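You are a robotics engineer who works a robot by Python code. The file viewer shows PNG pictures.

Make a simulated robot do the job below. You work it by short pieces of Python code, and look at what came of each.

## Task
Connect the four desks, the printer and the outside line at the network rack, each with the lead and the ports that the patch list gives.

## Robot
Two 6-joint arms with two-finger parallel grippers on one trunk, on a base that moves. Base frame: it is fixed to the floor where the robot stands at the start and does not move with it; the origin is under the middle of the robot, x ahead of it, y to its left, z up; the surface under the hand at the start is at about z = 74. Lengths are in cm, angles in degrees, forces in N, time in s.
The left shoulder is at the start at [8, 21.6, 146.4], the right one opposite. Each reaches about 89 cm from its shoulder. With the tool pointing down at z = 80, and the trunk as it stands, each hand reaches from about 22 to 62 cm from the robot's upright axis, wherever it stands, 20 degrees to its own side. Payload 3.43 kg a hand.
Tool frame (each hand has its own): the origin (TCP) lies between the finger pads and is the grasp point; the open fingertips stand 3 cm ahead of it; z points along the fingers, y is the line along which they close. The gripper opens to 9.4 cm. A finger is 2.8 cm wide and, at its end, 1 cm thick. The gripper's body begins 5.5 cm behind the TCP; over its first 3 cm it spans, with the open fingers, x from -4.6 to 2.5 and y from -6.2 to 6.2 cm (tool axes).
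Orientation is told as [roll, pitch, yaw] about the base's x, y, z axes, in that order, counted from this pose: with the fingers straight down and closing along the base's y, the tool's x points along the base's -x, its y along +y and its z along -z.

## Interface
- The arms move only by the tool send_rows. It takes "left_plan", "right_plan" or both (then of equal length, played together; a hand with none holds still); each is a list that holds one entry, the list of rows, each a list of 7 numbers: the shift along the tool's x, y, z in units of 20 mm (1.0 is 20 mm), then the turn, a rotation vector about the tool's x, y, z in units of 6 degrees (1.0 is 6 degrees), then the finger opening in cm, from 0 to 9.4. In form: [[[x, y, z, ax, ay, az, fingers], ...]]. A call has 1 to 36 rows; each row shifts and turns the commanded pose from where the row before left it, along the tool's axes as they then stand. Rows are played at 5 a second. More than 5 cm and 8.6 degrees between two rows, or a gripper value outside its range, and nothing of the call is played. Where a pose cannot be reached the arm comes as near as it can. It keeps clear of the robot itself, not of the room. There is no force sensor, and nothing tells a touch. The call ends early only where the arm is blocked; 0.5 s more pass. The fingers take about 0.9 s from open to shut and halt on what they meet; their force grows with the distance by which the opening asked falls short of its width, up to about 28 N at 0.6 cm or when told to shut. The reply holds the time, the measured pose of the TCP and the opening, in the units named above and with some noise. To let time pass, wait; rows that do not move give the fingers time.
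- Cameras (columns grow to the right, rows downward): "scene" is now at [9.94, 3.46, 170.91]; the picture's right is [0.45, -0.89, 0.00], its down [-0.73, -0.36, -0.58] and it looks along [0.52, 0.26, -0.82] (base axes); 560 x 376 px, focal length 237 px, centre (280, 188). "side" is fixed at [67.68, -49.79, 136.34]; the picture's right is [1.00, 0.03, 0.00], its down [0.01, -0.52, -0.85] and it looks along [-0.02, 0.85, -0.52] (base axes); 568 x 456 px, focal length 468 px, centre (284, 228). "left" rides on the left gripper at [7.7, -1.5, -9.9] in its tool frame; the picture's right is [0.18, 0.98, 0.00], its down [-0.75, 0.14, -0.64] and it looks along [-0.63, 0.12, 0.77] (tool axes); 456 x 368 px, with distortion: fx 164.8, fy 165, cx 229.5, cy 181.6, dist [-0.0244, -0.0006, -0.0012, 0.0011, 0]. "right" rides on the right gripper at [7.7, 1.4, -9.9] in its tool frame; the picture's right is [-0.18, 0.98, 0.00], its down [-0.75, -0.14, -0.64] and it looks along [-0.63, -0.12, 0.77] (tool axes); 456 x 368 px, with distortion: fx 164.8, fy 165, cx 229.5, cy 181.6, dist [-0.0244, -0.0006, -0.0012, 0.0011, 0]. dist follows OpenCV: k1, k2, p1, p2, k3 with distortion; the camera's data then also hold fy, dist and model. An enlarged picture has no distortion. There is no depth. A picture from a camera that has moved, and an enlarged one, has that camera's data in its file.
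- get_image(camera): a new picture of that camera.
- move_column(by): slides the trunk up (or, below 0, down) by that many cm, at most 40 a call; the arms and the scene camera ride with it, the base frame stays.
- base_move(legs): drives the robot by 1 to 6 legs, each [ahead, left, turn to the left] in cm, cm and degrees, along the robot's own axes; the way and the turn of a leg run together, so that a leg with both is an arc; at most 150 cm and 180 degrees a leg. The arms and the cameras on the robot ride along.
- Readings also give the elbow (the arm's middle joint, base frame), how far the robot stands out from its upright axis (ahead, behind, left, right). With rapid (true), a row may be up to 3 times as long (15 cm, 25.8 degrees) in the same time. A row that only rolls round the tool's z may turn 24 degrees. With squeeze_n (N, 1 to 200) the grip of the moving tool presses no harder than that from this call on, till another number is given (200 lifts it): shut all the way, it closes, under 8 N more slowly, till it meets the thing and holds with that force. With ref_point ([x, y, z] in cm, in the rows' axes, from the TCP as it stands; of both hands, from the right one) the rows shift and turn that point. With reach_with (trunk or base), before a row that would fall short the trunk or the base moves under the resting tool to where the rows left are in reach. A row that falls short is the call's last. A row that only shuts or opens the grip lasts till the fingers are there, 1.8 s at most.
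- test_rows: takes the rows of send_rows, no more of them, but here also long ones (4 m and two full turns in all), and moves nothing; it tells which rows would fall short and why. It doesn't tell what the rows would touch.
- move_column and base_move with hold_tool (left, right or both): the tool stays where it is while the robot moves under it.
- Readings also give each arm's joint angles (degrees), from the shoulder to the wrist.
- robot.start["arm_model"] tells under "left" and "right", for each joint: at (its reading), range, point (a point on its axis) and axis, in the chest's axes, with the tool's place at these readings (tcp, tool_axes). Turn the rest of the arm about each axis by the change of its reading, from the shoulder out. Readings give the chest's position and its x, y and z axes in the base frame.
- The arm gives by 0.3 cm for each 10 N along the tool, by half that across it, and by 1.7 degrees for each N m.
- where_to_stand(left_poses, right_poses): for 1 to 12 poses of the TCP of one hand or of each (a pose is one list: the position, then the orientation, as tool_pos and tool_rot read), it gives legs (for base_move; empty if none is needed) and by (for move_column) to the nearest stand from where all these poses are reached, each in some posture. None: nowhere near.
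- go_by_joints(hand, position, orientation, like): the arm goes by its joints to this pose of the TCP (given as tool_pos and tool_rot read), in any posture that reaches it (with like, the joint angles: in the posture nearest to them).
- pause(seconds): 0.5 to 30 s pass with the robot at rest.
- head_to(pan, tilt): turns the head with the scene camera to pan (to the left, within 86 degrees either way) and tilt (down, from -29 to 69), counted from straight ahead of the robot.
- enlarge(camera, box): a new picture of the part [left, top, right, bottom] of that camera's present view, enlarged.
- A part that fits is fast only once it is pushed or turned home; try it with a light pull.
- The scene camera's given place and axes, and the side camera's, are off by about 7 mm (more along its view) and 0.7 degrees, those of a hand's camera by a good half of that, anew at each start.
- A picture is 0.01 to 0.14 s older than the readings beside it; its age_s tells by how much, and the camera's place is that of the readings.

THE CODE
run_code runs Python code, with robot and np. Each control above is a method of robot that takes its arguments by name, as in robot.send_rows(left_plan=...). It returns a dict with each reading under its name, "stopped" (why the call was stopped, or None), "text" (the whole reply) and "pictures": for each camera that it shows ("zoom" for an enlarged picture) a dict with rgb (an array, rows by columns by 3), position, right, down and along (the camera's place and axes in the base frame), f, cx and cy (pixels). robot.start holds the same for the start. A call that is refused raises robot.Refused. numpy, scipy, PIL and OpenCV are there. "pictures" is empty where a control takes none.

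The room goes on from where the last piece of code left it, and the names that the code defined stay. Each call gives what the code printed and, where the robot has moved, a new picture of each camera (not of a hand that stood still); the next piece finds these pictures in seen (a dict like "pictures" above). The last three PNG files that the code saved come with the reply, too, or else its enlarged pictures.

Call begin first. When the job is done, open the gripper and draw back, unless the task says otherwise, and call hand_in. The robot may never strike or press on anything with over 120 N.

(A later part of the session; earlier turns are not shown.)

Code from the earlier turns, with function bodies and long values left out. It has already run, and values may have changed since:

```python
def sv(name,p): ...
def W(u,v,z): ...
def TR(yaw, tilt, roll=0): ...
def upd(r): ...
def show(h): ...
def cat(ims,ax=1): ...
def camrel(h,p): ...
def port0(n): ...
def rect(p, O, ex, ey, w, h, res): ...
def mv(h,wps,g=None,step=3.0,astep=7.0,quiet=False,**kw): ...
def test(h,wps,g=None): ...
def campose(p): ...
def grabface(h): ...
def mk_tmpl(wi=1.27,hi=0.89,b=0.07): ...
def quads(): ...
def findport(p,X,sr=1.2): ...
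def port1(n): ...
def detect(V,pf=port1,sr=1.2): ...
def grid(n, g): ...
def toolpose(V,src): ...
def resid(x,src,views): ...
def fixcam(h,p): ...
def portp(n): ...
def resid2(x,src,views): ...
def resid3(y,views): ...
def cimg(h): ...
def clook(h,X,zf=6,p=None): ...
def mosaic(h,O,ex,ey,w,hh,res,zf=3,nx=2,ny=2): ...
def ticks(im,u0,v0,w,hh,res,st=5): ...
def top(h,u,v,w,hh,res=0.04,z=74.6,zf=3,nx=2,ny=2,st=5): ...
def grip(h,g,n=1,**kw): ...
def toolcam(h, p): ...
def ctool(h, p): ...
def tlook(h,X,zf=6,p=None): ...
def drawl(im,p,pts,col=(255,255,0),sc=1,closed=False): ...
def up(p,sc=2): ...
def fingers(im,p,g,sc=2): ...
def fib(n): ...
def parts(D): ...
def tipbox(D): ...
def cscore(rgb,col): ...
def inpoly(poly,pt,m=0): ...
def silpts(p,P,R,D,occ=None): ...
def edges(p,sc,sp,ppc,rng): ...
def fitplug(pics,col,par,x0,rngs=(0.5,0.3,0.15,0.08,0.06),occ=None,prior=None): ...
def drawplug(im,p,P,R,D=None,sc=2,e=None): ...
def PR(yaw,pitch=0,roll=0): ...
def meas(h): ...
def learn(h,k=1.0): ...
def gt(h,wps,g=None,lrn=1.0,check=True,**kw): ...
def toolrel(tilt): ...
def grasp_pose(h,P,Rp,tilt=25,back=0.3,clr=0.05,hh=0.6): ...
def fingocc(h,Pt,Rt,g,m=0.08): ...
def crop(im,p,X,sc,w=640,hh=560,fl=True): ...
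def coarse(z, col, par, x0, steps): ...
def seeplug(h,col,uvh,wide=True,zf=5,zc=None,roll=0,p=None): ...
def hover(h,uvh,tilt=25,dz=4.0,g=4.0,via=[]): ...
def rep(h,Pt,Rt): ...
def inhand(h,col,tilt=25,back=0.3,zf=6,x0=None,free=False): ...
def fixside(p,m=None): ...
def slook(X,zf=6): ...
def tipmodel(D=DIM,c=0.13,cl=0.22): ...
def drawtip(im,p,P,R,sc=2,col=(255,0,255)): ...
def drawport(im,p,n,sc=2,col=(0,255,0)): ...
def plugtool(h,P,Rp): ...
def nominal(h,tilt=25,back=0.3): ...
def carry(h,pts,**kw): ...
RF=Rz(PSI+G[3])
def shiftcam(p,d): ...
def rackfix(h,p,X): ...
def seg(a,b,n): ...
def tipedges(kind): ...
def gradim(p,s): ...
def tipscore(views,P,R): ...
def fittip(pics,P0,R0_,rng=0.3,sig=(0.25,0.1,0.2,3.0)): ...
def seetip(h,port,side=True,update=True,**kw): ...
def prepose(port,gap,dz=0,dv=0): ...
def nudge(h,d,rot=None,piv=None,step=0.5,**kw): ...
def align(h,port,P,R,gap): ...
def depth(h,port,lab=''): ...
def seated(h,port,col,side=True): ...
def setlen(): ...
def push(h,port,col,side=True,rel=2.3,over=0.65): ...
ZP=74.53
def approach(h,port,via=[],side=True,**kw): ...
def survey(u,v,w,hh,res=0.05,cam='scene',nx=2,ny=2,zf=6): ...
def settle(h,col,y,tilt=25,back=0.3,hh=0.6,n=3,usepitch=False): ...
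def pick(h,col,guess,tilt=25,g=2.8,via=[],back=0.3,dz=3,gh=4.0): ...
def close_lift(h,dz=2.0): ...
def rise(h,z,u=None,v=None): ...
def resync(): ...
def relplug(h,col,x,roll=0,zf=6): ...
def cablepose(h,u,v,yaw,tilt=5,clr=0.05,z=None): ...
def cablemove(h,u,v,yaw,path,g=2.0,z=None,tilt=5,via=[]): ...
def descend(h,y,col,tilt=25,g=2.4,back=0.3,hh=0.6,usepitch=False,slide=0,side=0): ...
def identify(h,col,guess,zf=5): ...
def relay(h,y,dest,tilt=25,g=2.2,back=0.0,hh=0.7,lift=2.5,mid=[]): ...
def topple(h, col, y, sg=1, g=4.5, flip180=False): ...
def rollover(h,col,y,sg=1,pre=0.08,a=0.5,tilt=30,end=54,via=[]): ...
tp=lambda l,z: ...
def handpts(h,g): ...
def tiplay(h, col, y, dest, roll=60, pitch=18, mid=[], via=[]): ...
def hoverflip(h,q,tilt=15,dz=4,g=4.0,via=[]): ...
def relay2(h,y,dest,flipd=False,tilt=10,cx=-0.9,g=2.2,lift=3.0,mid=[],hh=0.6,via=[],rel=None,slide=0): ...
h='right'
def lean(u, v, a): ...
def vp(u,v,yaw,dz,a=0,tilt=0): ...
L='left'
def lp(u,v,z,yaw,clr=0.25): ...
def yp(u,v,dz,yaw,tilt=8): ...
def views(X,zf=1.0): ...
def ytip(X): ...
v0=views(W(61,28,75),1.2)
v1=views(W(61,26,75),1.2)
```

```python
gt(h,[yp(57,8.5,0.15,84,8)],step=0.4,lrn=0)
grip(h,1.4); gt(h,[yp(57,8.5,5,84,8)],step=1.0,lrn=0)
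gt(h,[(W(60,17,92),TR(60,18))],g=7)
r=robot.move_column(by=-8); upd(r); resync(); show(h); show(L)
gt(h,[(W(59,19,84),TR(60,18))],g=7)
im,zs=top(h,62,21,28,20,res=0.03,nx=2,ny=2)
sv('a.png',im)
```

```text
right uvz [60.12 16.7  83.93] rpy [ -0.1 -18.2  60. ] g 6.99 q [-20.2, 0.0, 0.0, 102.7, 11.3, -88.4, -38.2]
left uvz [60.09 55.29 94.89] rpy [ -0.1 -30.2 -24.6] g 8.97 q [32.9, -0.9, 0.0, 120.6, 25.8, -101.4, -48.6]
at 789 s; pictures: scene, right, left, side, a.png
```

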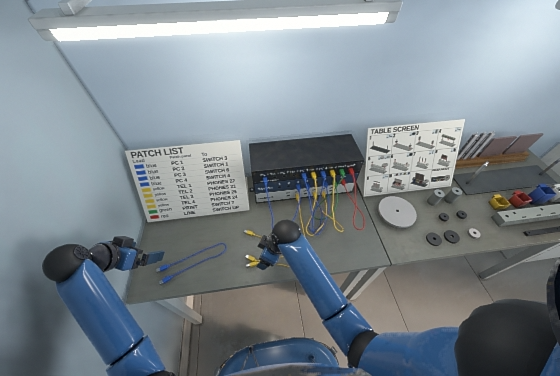

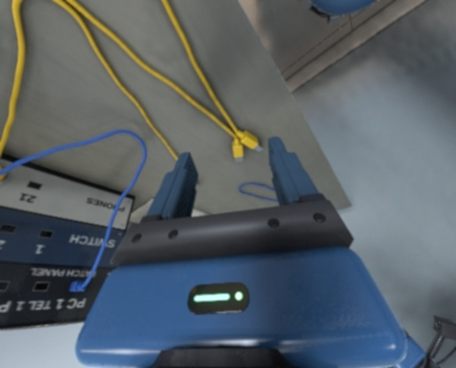

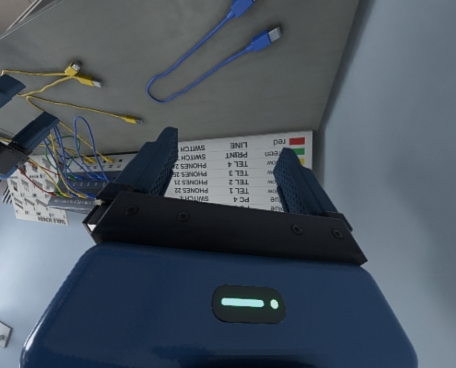

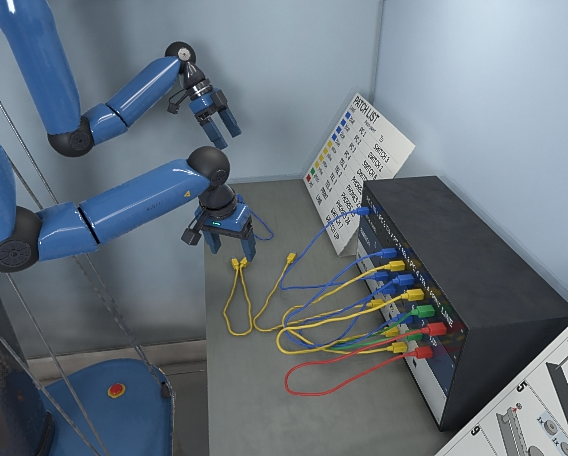

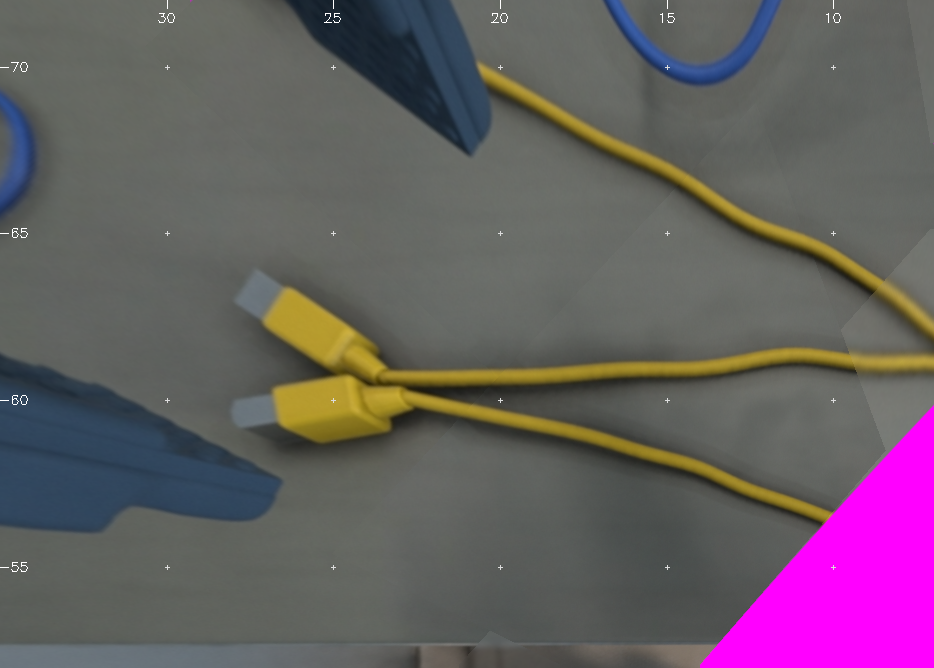

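```python
hover(h,[60.5,26.5,85],tilt=15,dz=4,g=6.0)
ya,ia=identify(h,'y',np.array([59.8,26.3,97.]))
yb,ib=identify(h,'y',np.array([62.6,26.4,52.]))
sv('a.png',cat([ia,ib],0))
```

```text
roll 0 [ 59.38  26.64 101.4   73.71   7.62  -5.39] 0.009 [(101, 105)]
  roll 90 [59.32 25.83 99.99 74.46  0.54 90.25] 0.004 [(96, 96)]
  roll 0 [62.44 26.08 56.07 74.34  1.07  0.32] 0.002 [(99, 99)]
  roll 90 [ 61.96  24.77  57.5   75.54 -11.85  91.56] 0.01 [(78, 85)]
at 791 s; pictures: scene, right, side, a.png
```

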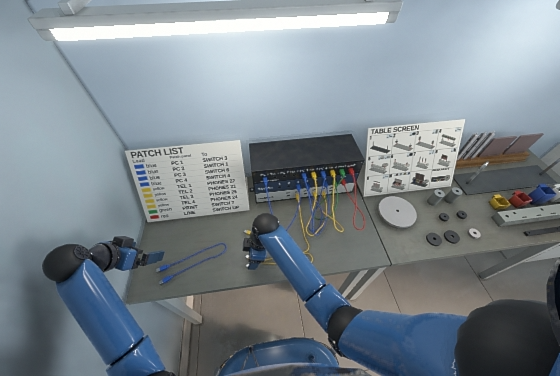

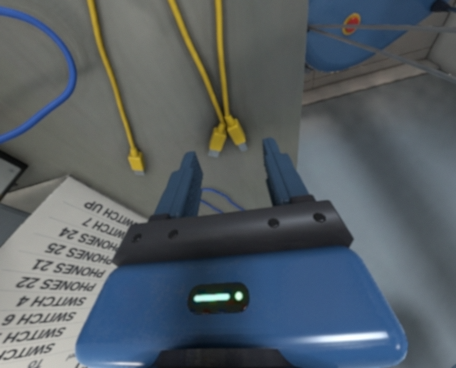

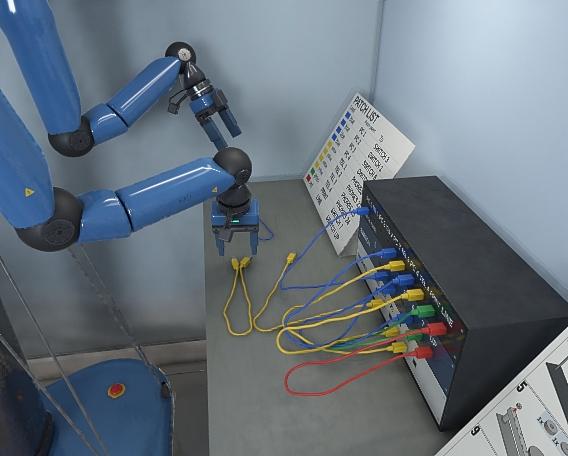

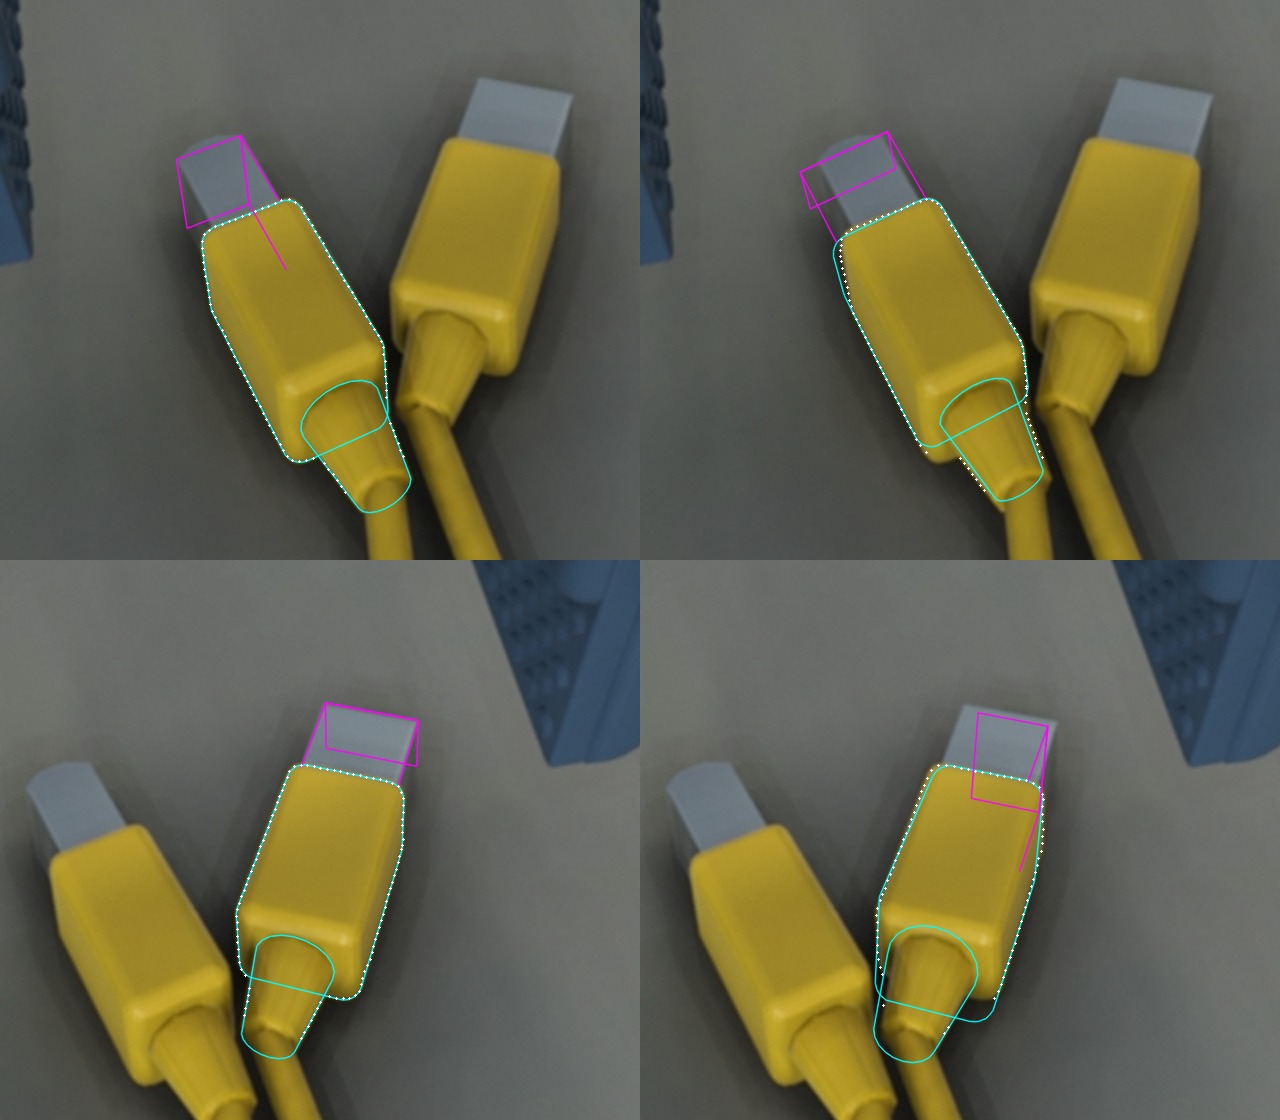

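```python
y=np.array([59.36,25.7,100,74.63,0,90])
d,im=tiplay(h,'y',y,[57.4,26.6,96],roll=-60)
sv('a.png',im); show(h)
```

```text
grip 0.71
 clearances [0.07 0.24 1.98]
right uvz [54.75 29.32 81.82] rpy [-59.8 -18.4  96.2] g 1.56 q [-61.5, -8.8, 0.0, 89.9, -59.0, -46.9, 5.4]
at 801 s; pictures: scene, right, side, a.png
```

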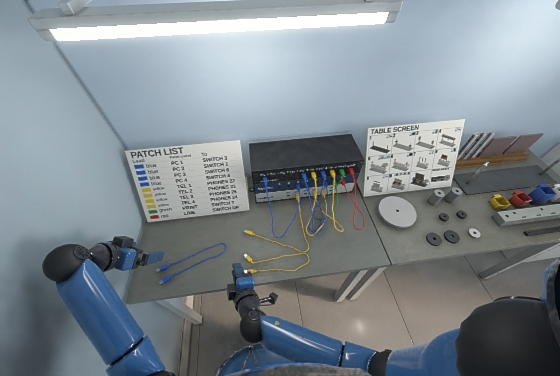

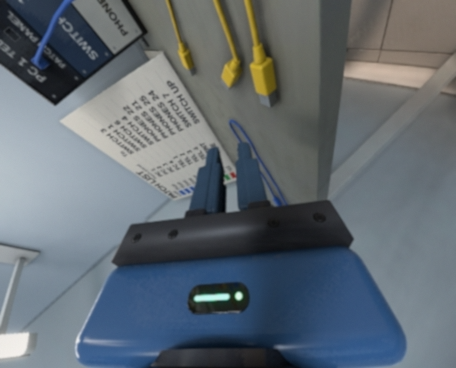

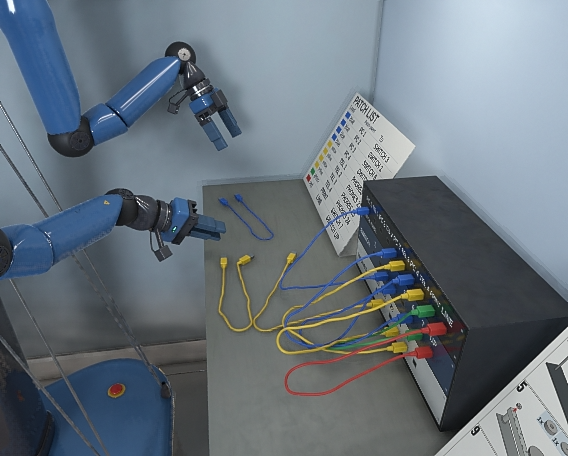

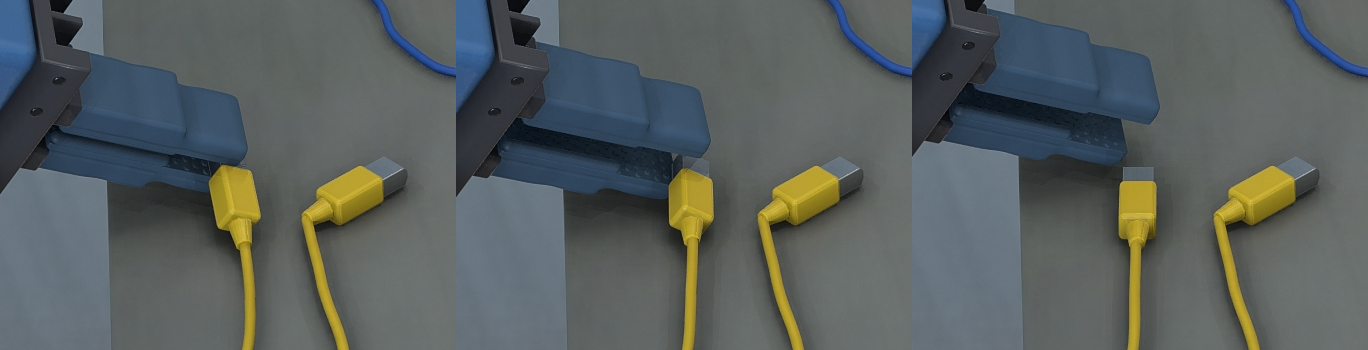

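```python
gt(h,[rise(h,86),(W(59,25,87),TR(70,15))],g=4.0)
hover(h,[62.6,26.5,42],dz=3)
y,im=identify(h,'y',np.array([62.6,26.5,42.]))
if abs(y[5])<8 and abs(y[3]-ZP)<0.35:
    y,im2=descend(h,y,'y',g=2.4,back=0.35); im=cat([im,im2])
sv('a.png',im)
```

```text
roll 0 [62.89 26.95 36.97 74.36  0.35 -0.02] 0.004 [(89, 89)]
  roll 90 [61.25 25.72 36.92 75.68 -6.58 90.31] 0.003 [(67, 81)]
  plug [62.76 26.83 37.4  74.53  0.77  0.7 ] 0.002 [(80, 80)] err [-0.07 -0.02 -0.02] yaw 0.6
at 808 s; pictures: scene, right, side, a.png
```

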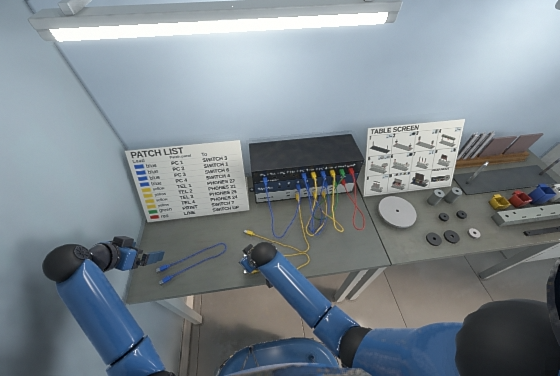

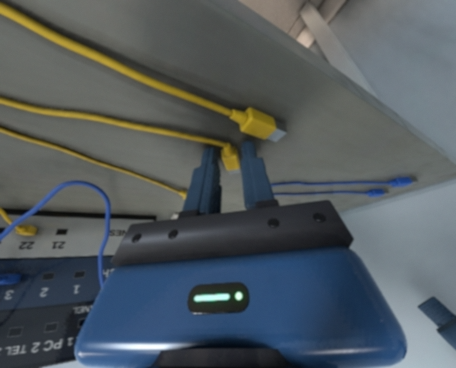

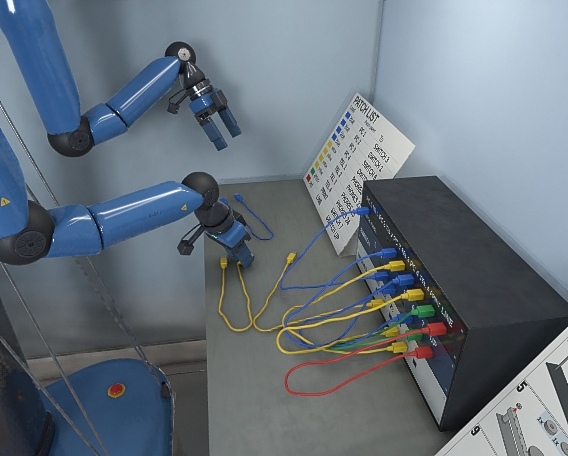

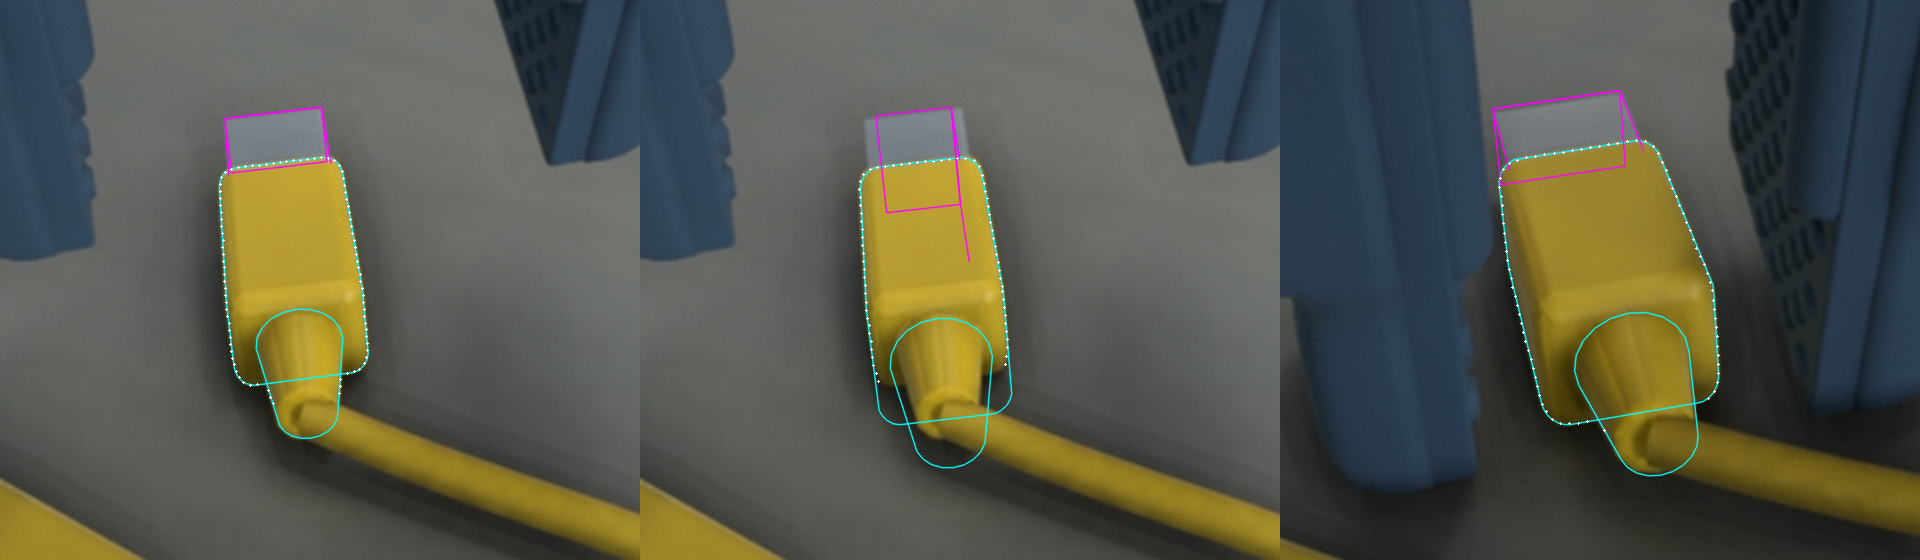

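```python
w=close_lift(h)
if 1.2<w<1.4:
    carry(h,[(64,25,80,35),(67,19,84,25),(71.5,12,85,10),(78,10,84.5,0),(81,9,82,0)],step=1.0)
    sv('a.png',up(slook(W(72,12,79),3.0)))
```

```text
grip 1.29
at 816 s; pictures: scene, right, side, a.png
```

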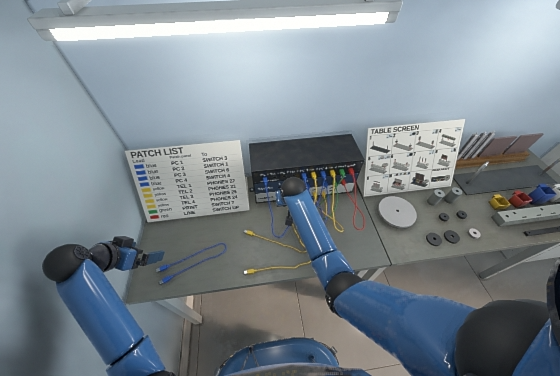

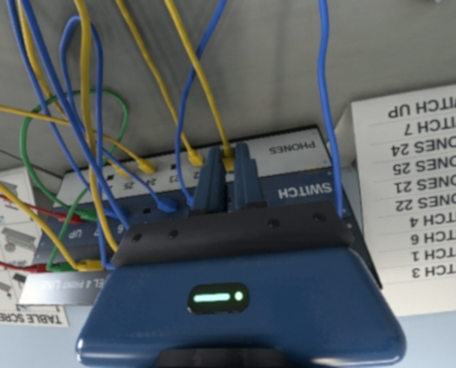

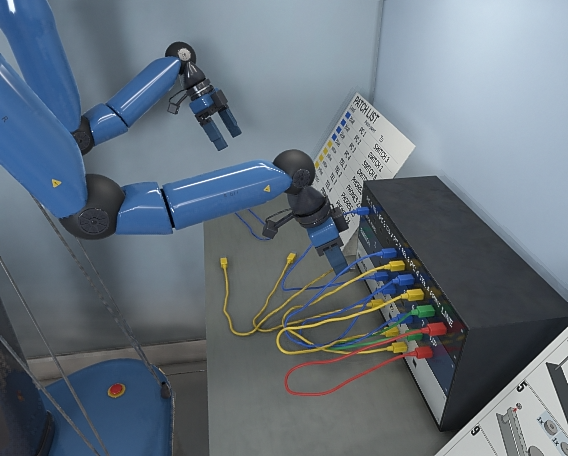

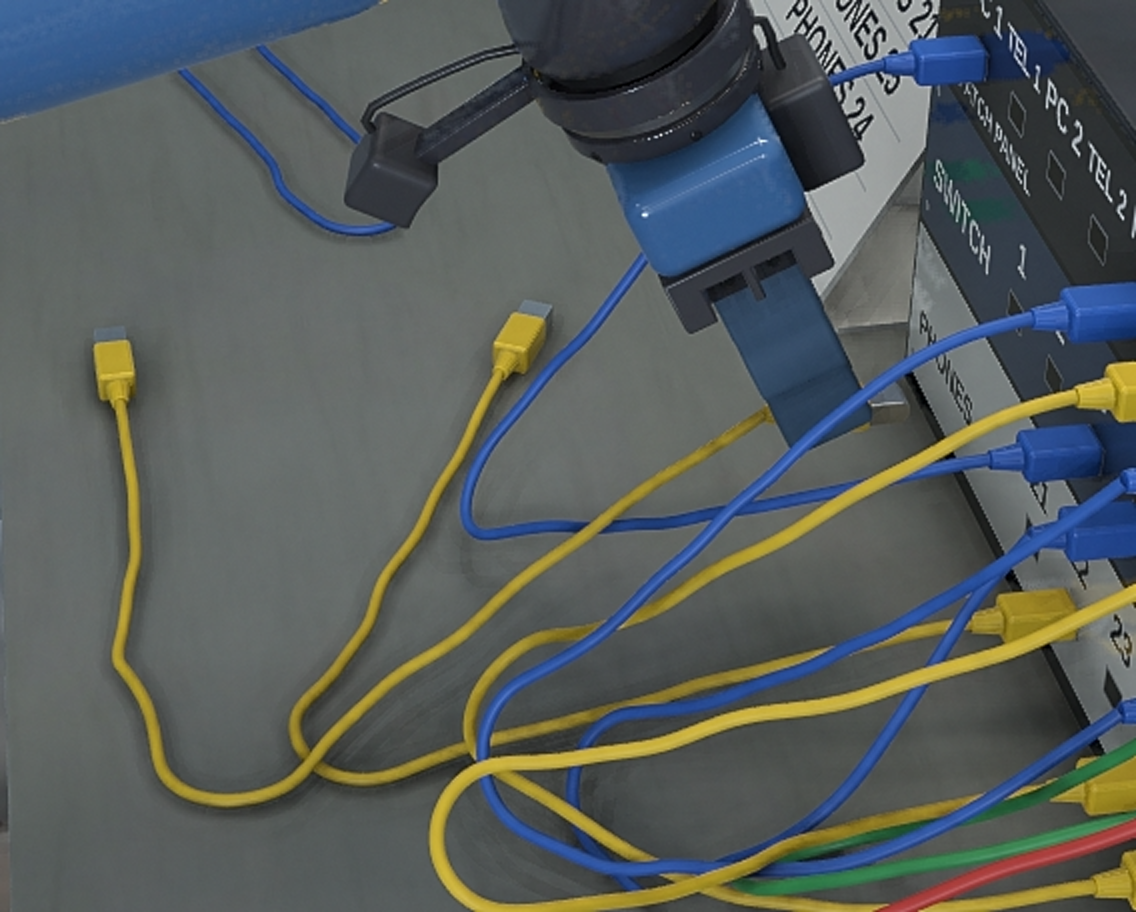

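```python
im2=approach(h,'P21',via=[(82.5,8.3,78.5,0)])
sv('a.png',im2)
```

```text
ports 0 0 camfix [0. 0. 0.] | fit [ 0.05 -0.   -0.06 -0.07] 46.8 | tip-port [-1.05  0.01 -0.2 ] yaw,pitch,roll [-0.05  0.03  0.01]
 ports 0 0 camfix [0. 0. 0.] | fit [ 0.11 -0.02 -0.11  0.48] 44.2 | tip-port [-0.62  0.1   0.09] yaw,pitch,roll [-0.08  0.58 -0.06]
 ports 0 0 camfix [0. 0. 0.] | fit [-0.19  0.04  0.09 -0.4 ] 37.4 | tip-port [-0.58 -0.15 -0.08] yaw,pitch,roll [-0.1  -1.17  0.16]
 ports 0 0 camfix [0. 0. 0.] | fit [ 0.03 -0.01 -0.06  0.42] 44.0 | tip-port [-0.21 -0.08  0.04] yaw,pitch,roll [-0.14  0.75 -0.05]
at 820 s; pictures: scene, right, side, a.png
```

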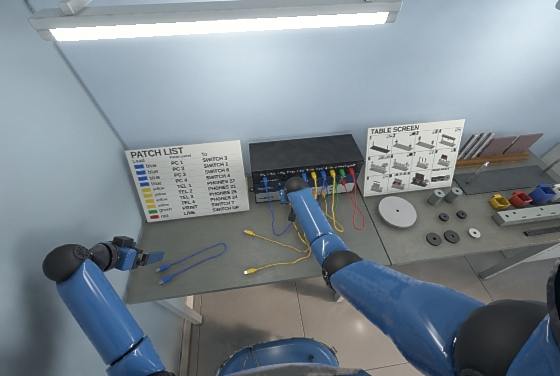

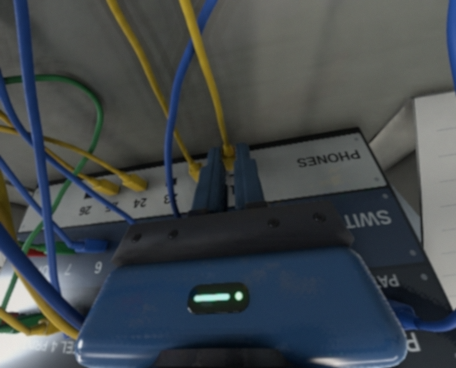

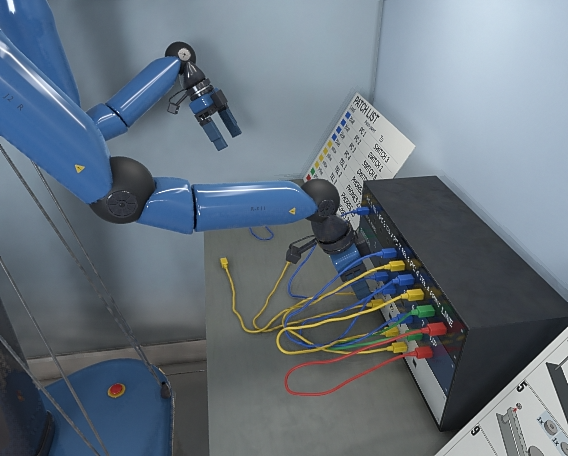

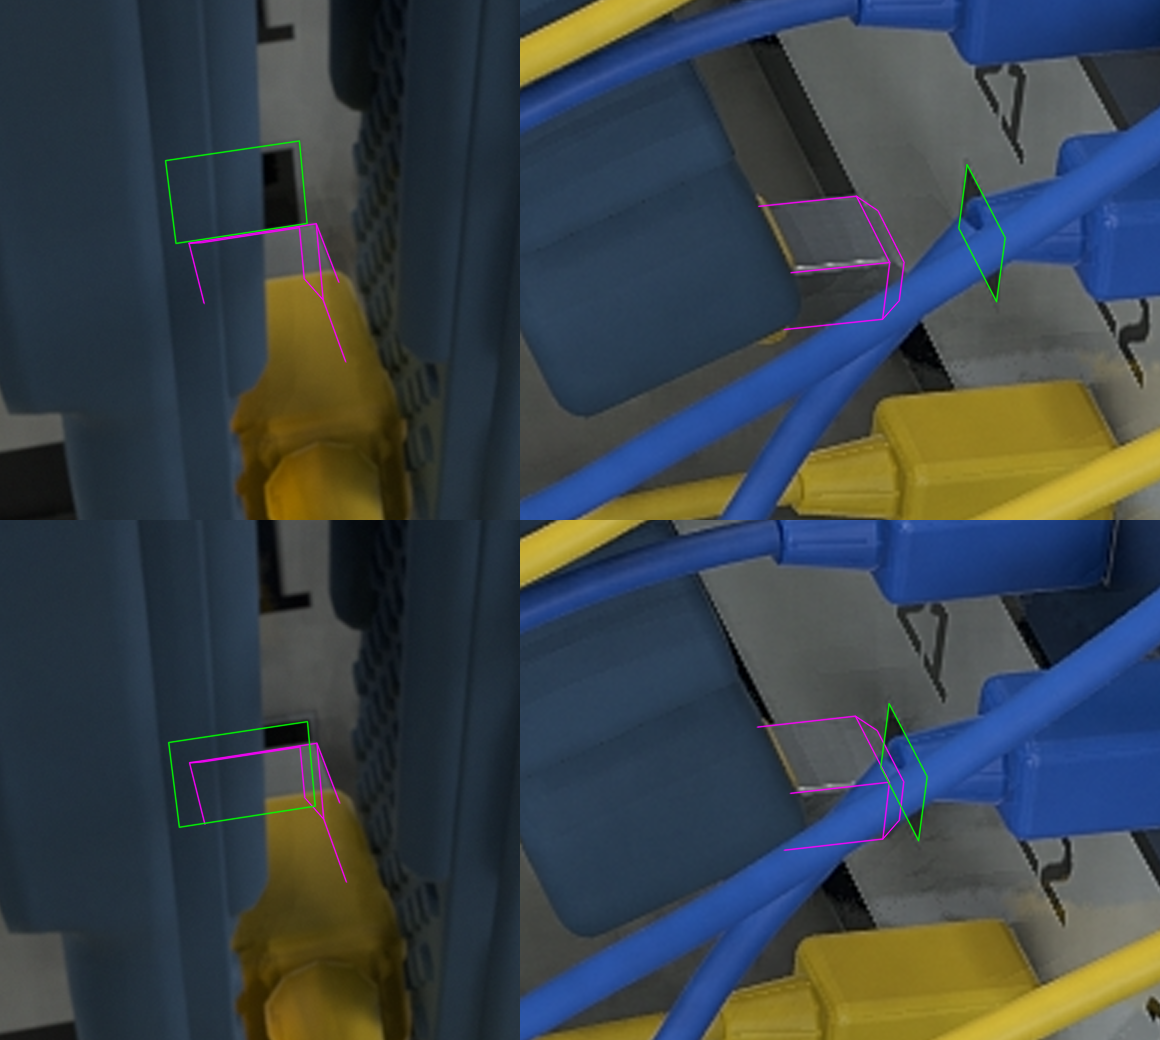

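```python
nudge(h,RF@[0,0.05,0])
im3=push(h,'P21','y',rel=2.1)
sv('a.png',im3)
```

```text
start shoulder-port [-1.52 -0.    0.03] [-0.05  0.62 -0.13] n 0 grip 1.29
  cmd -0.85 shoulder-port [-0.96  0.07 -0.09] [-0.12  0.43 -0.1 ] n 0 grip 1.28
  cmd 0.65 shoulder-port [-0.07  0.07 -0.07] [-0.13 -0.14 -0.05] n 0 grip 1.28
  pull -0.40 shoulder-port [-0.05  0.    0.06] [-0.16  0.79 -0.07] n 0 grip 1.28
 seated P21 [ 0.06  0.1  -0.07 -0.53] 0.004 [(84, 84), (80, 102)]
at 828 s; pictures: scene, right, side, a.png
```

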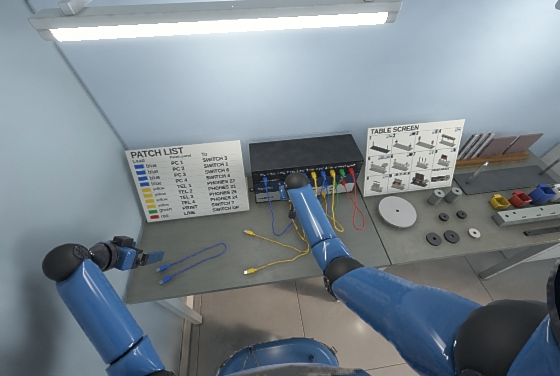

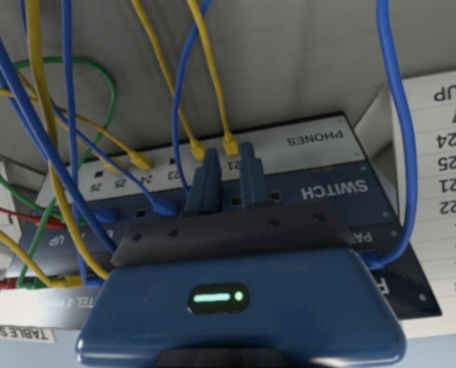

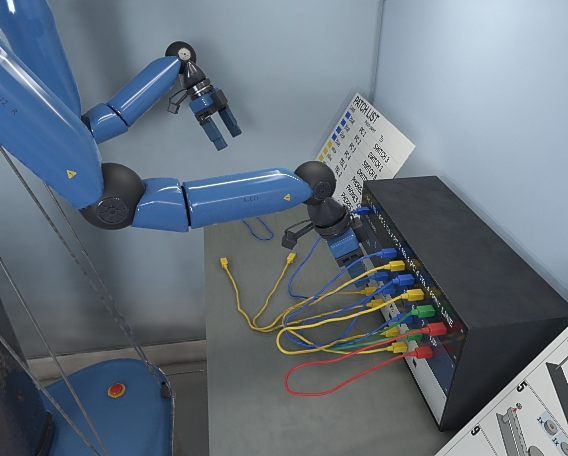

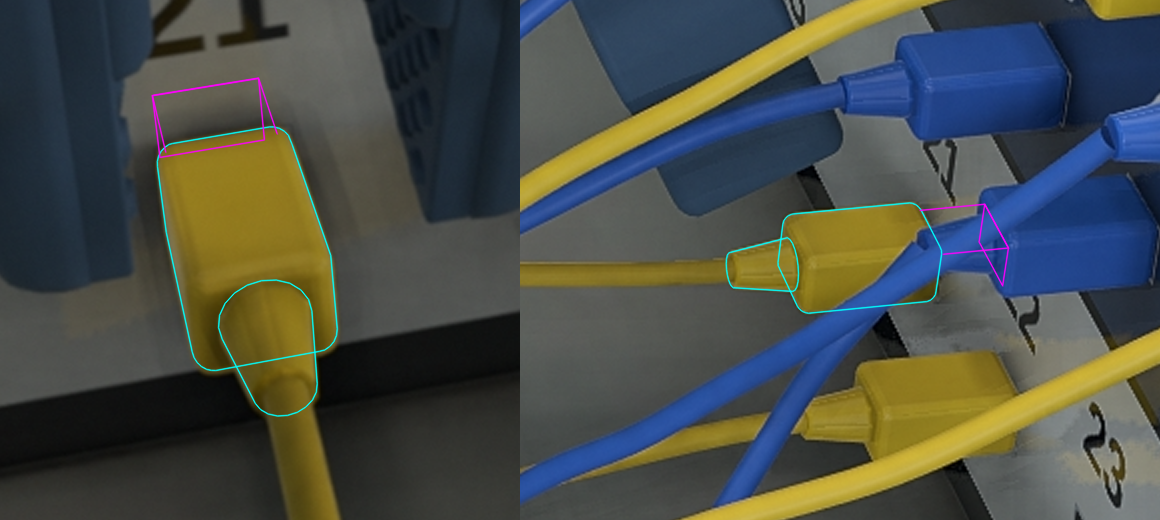

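```python
gt(h,[(W(81,9,88),TR(0,25)),(W(78,10,94),TR(0,25)),(W(68,16,96),TR(30,22)),(W(60,21,88),TR(85,20))],step=2.0)
hover(h,[57.3,26.0,112],dz=3.5,g=5)
im0,zs=top(h,60,24,14,12,res=0.025,zf=2.5,nx=1,ny=1,st=1)
y,im=identify(h,'y',np.array([57.3,26.0,112.]))
sv('a.png',im); sv('b.png',im0)
```

```text
roll 0 [57.01 26.89 98.07 74.39  0.99 -0.35] 0.002 [(89, 89)]
  roll 90 [57.54 25.05 99.14 75.61 -8.55 91.39] 0.008 [(70, 80)]
at 834 s; pictures: scene, right, side, a.png, b.png
```

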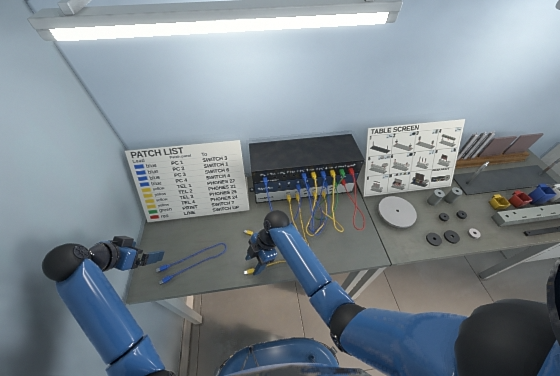

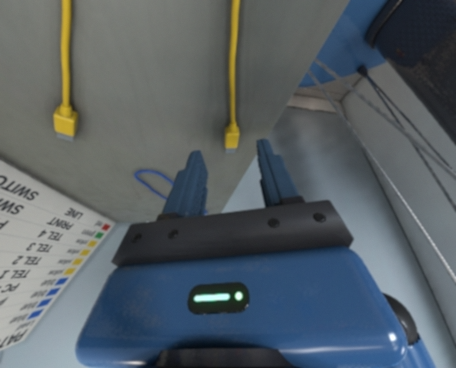

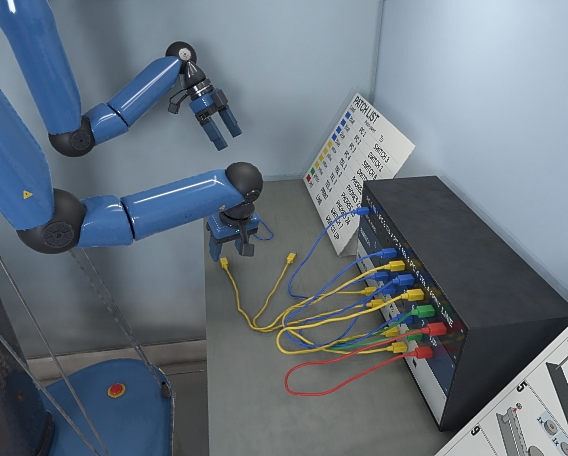

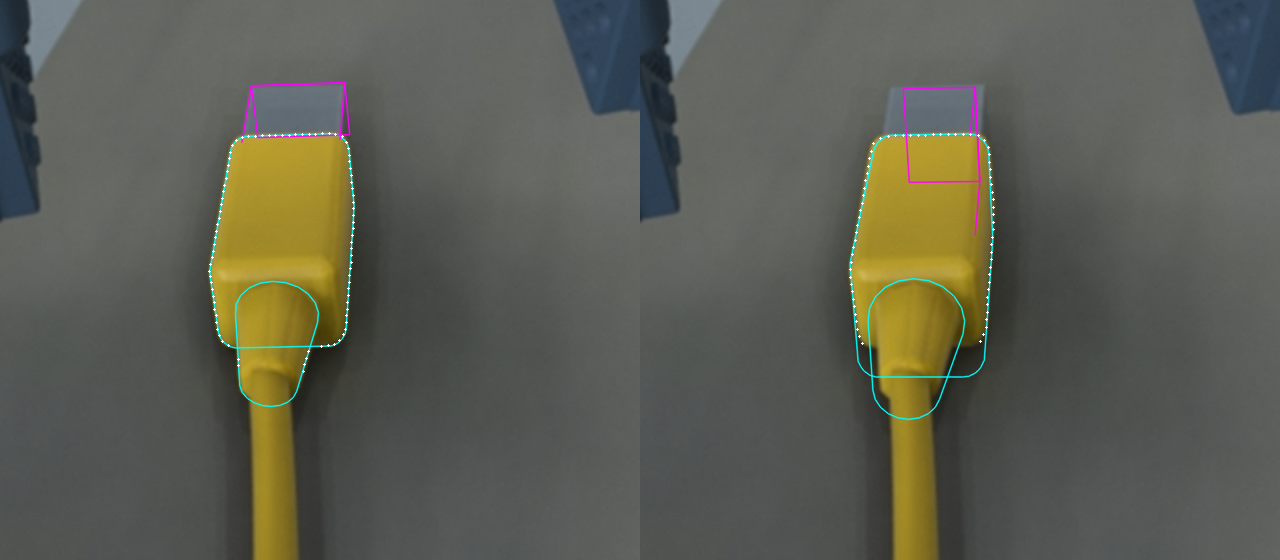

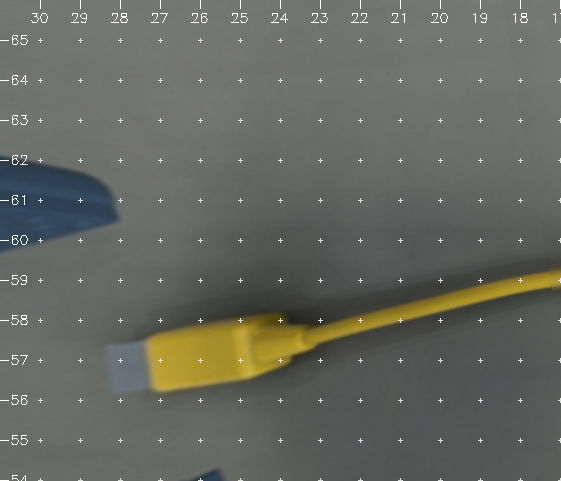

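```python
y,im=descend(h,y,'y',g=2.4,back=0.35)
w=close_lift(h)
if 1.2<w<1.4:
    im2=approach(h,'TEL2',via=[(58.5,26,80,90),(63,21,87,60),(70,14,92,28),(77,8,92.5,6),(81,5.8,91,0)])
    sv('a.png',im2)
```

```text
plug [56.87 26.92 98.55 74.33  0.46  0.22] 0.001 [(81, 81)] err [-0.09  0.01 -0.02] yaw 0.5
 grip 1.26
 ports 5 0.06 camfix [-0.   -0.07 -0.03] | fit [ 0.01 -0.   -0.02 -0.09] 58.0 | tip-port [-0.88  0.28  0.1 ] yaw,pitch,roll [-0.22 -0.07  0.12]
 ports 4 0.11 camfix [0.13 0.04 0.1 ] | fit [ 0.05 -0.02 -0.02  0.09] 57.5 | tip-port [-0.52  0.03 -0.01] yaw,pitch,roll [ 0.14  0.17 -0.26]
at 845 s; pictures: scene, right, side, a.png
```

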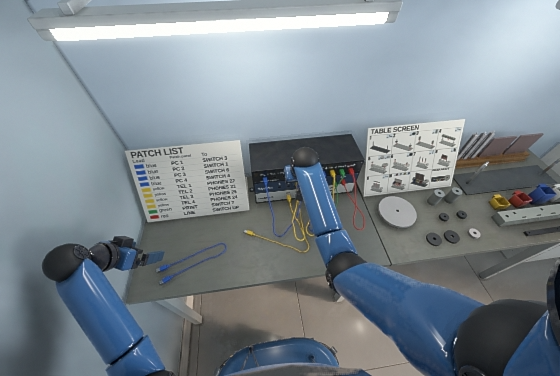

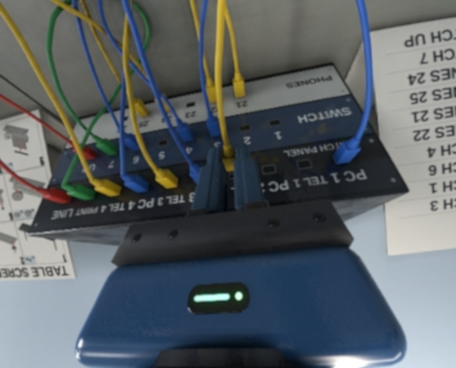

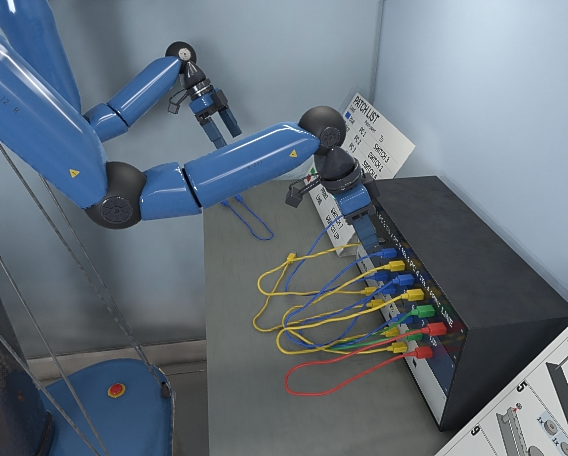

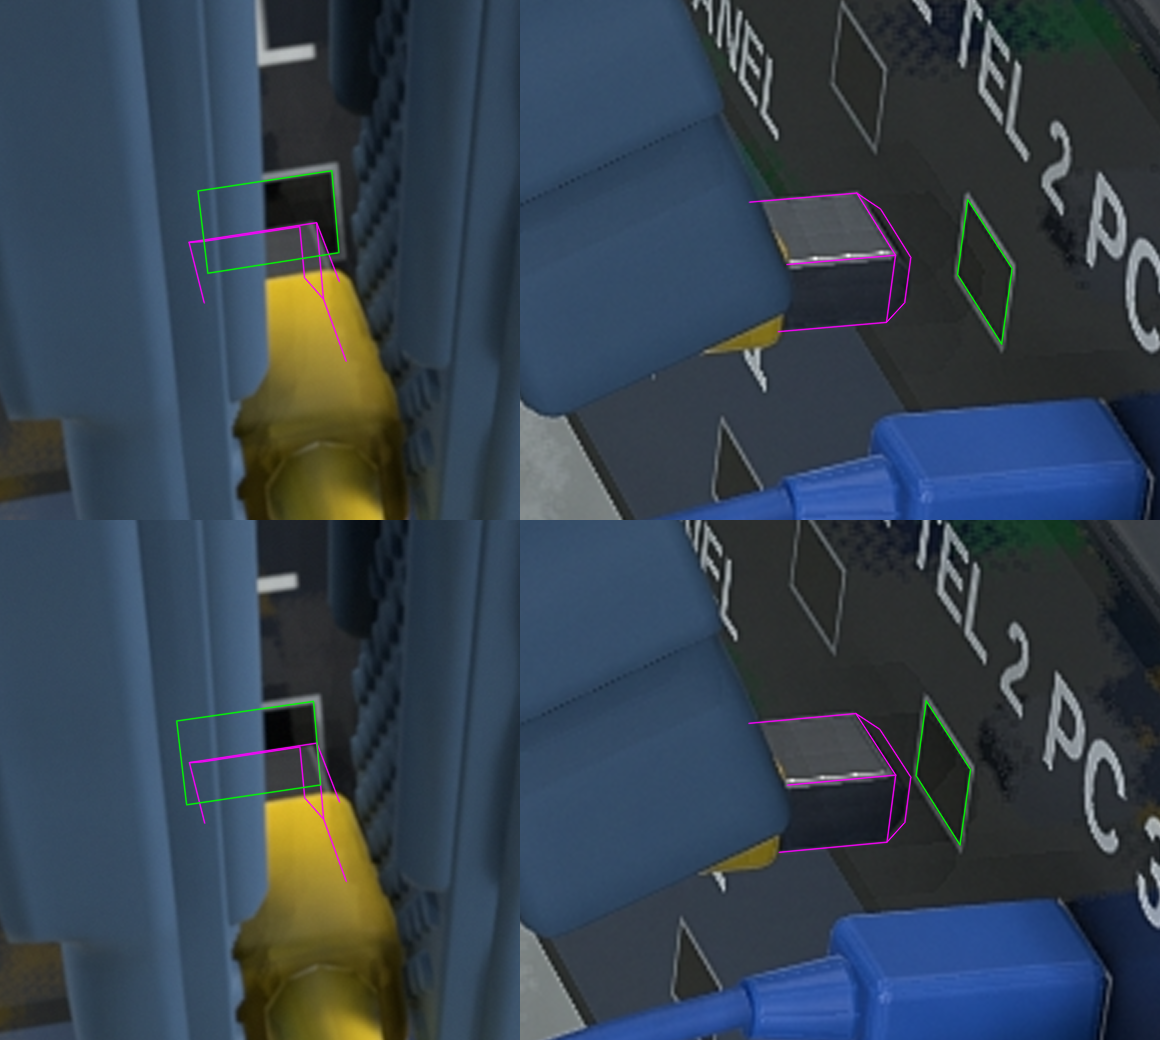

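```python
im3=push(h,'TEL2','y',rel=2.1)
sv('a.png',im3)
gt(h,[(W(76,8,101),TR(0,25)),(W(66,22,98),TR(10,20)),(W(62,30,91),TR(10,15))],g=8)
im,zs=top(h,68,33,60,32,res=0.05,nx=3,ny=2); sv('b.png',im)
```

```text
start shoulder-port [-1.87  0.03 -0.01] [ 0.14  0.17 -0.26] n 4 grip 1.26
  cmd -0.85 shoulder-port [-1.06  0.01  0.  ] [ 0.09  0.1  -0.22] n 4 grip 1.26
  cmd 0.65 shoulder-port [ 0.01 -0.05  0.02] [ 0.21 -0.51 -0.1 ] n 4 grip 1.26
  pull -0.32 shoulder-port [ 0.01 -0.04  0.01] [ 0.02  0.43 -0.24] n 4 grip 1.26
 seated TEL2 [ 0.01 -0.02  0.01  0.2 ] 0.002 [(86, 86), (101, 101)]
at 856 s; pictures: scene, right, side, a.png, b.png
```

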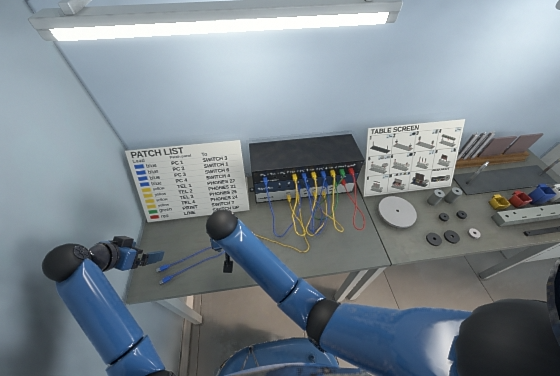

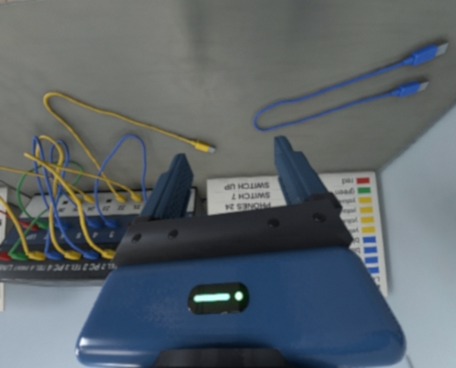

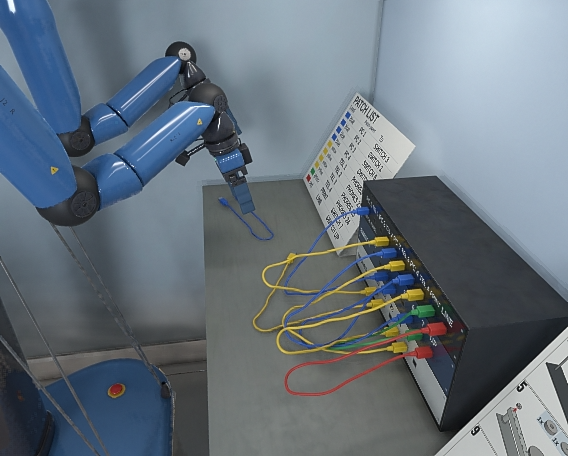

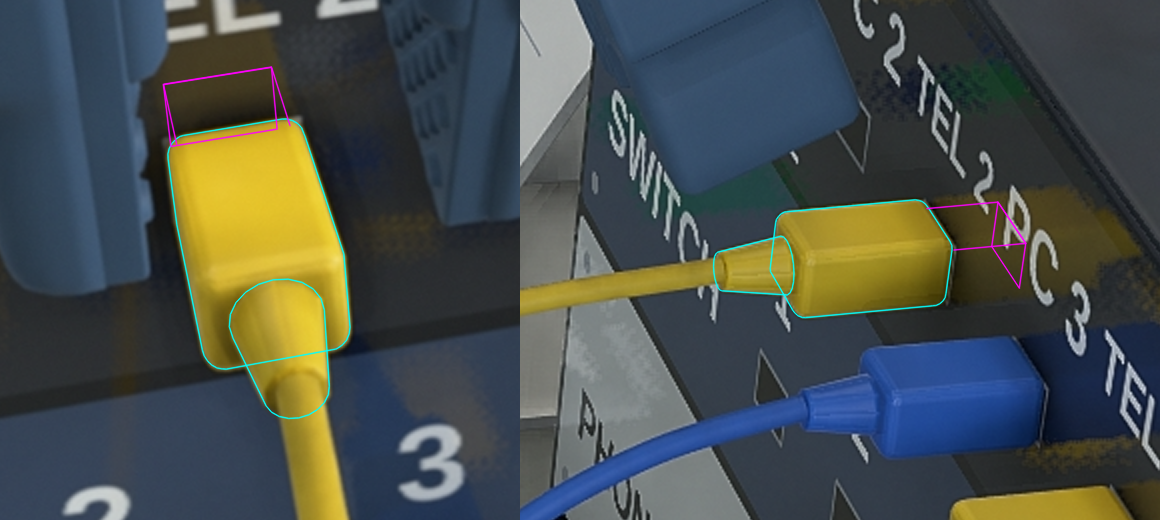

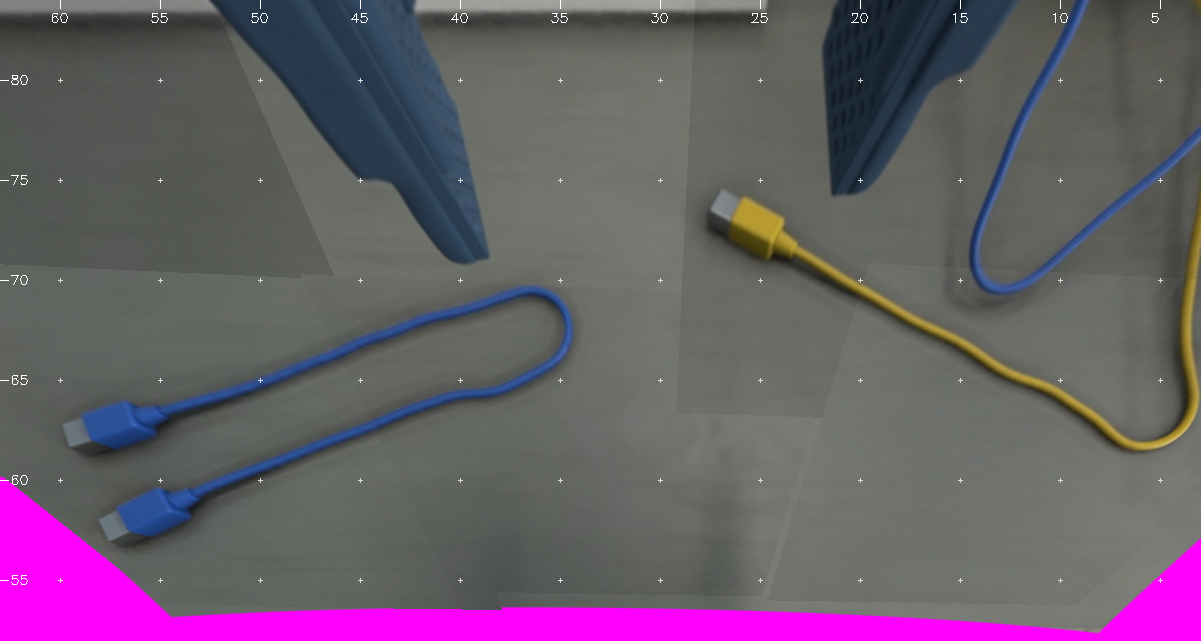

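```python
r=robot.move_column(by=-4); upd(r); resync()
Pg,Rg=cablepose(h,63.85,41.5,108,8)
w=[(W(63,36,86),TR(70,12)),(Pg+[0,0,3.5],Rg)]
t=test(h,w+[(Pg,Rg)],2.0); print(t['text'][:500])
if 'every row is in reach' in t['text']:
    gt(h,w,g=2.0); grip(h,2.0); show(h)
    im,zs=top(h,65,41,14,12,res=0.02,z=74.15,zf=3,nx=1,ny=1,st=1); sv('a.png',im)
```

```text
every row is in reach
right uvz [64.14 41.18 80.47] rpy [ -0.2  -8.3 108.1] g 1.99 q [-43.6, 39.2, 0.0, 46.5, 7.4, -82.0, -64.8]
at 861 s; pictures: scene, right, left, side, a.png
```

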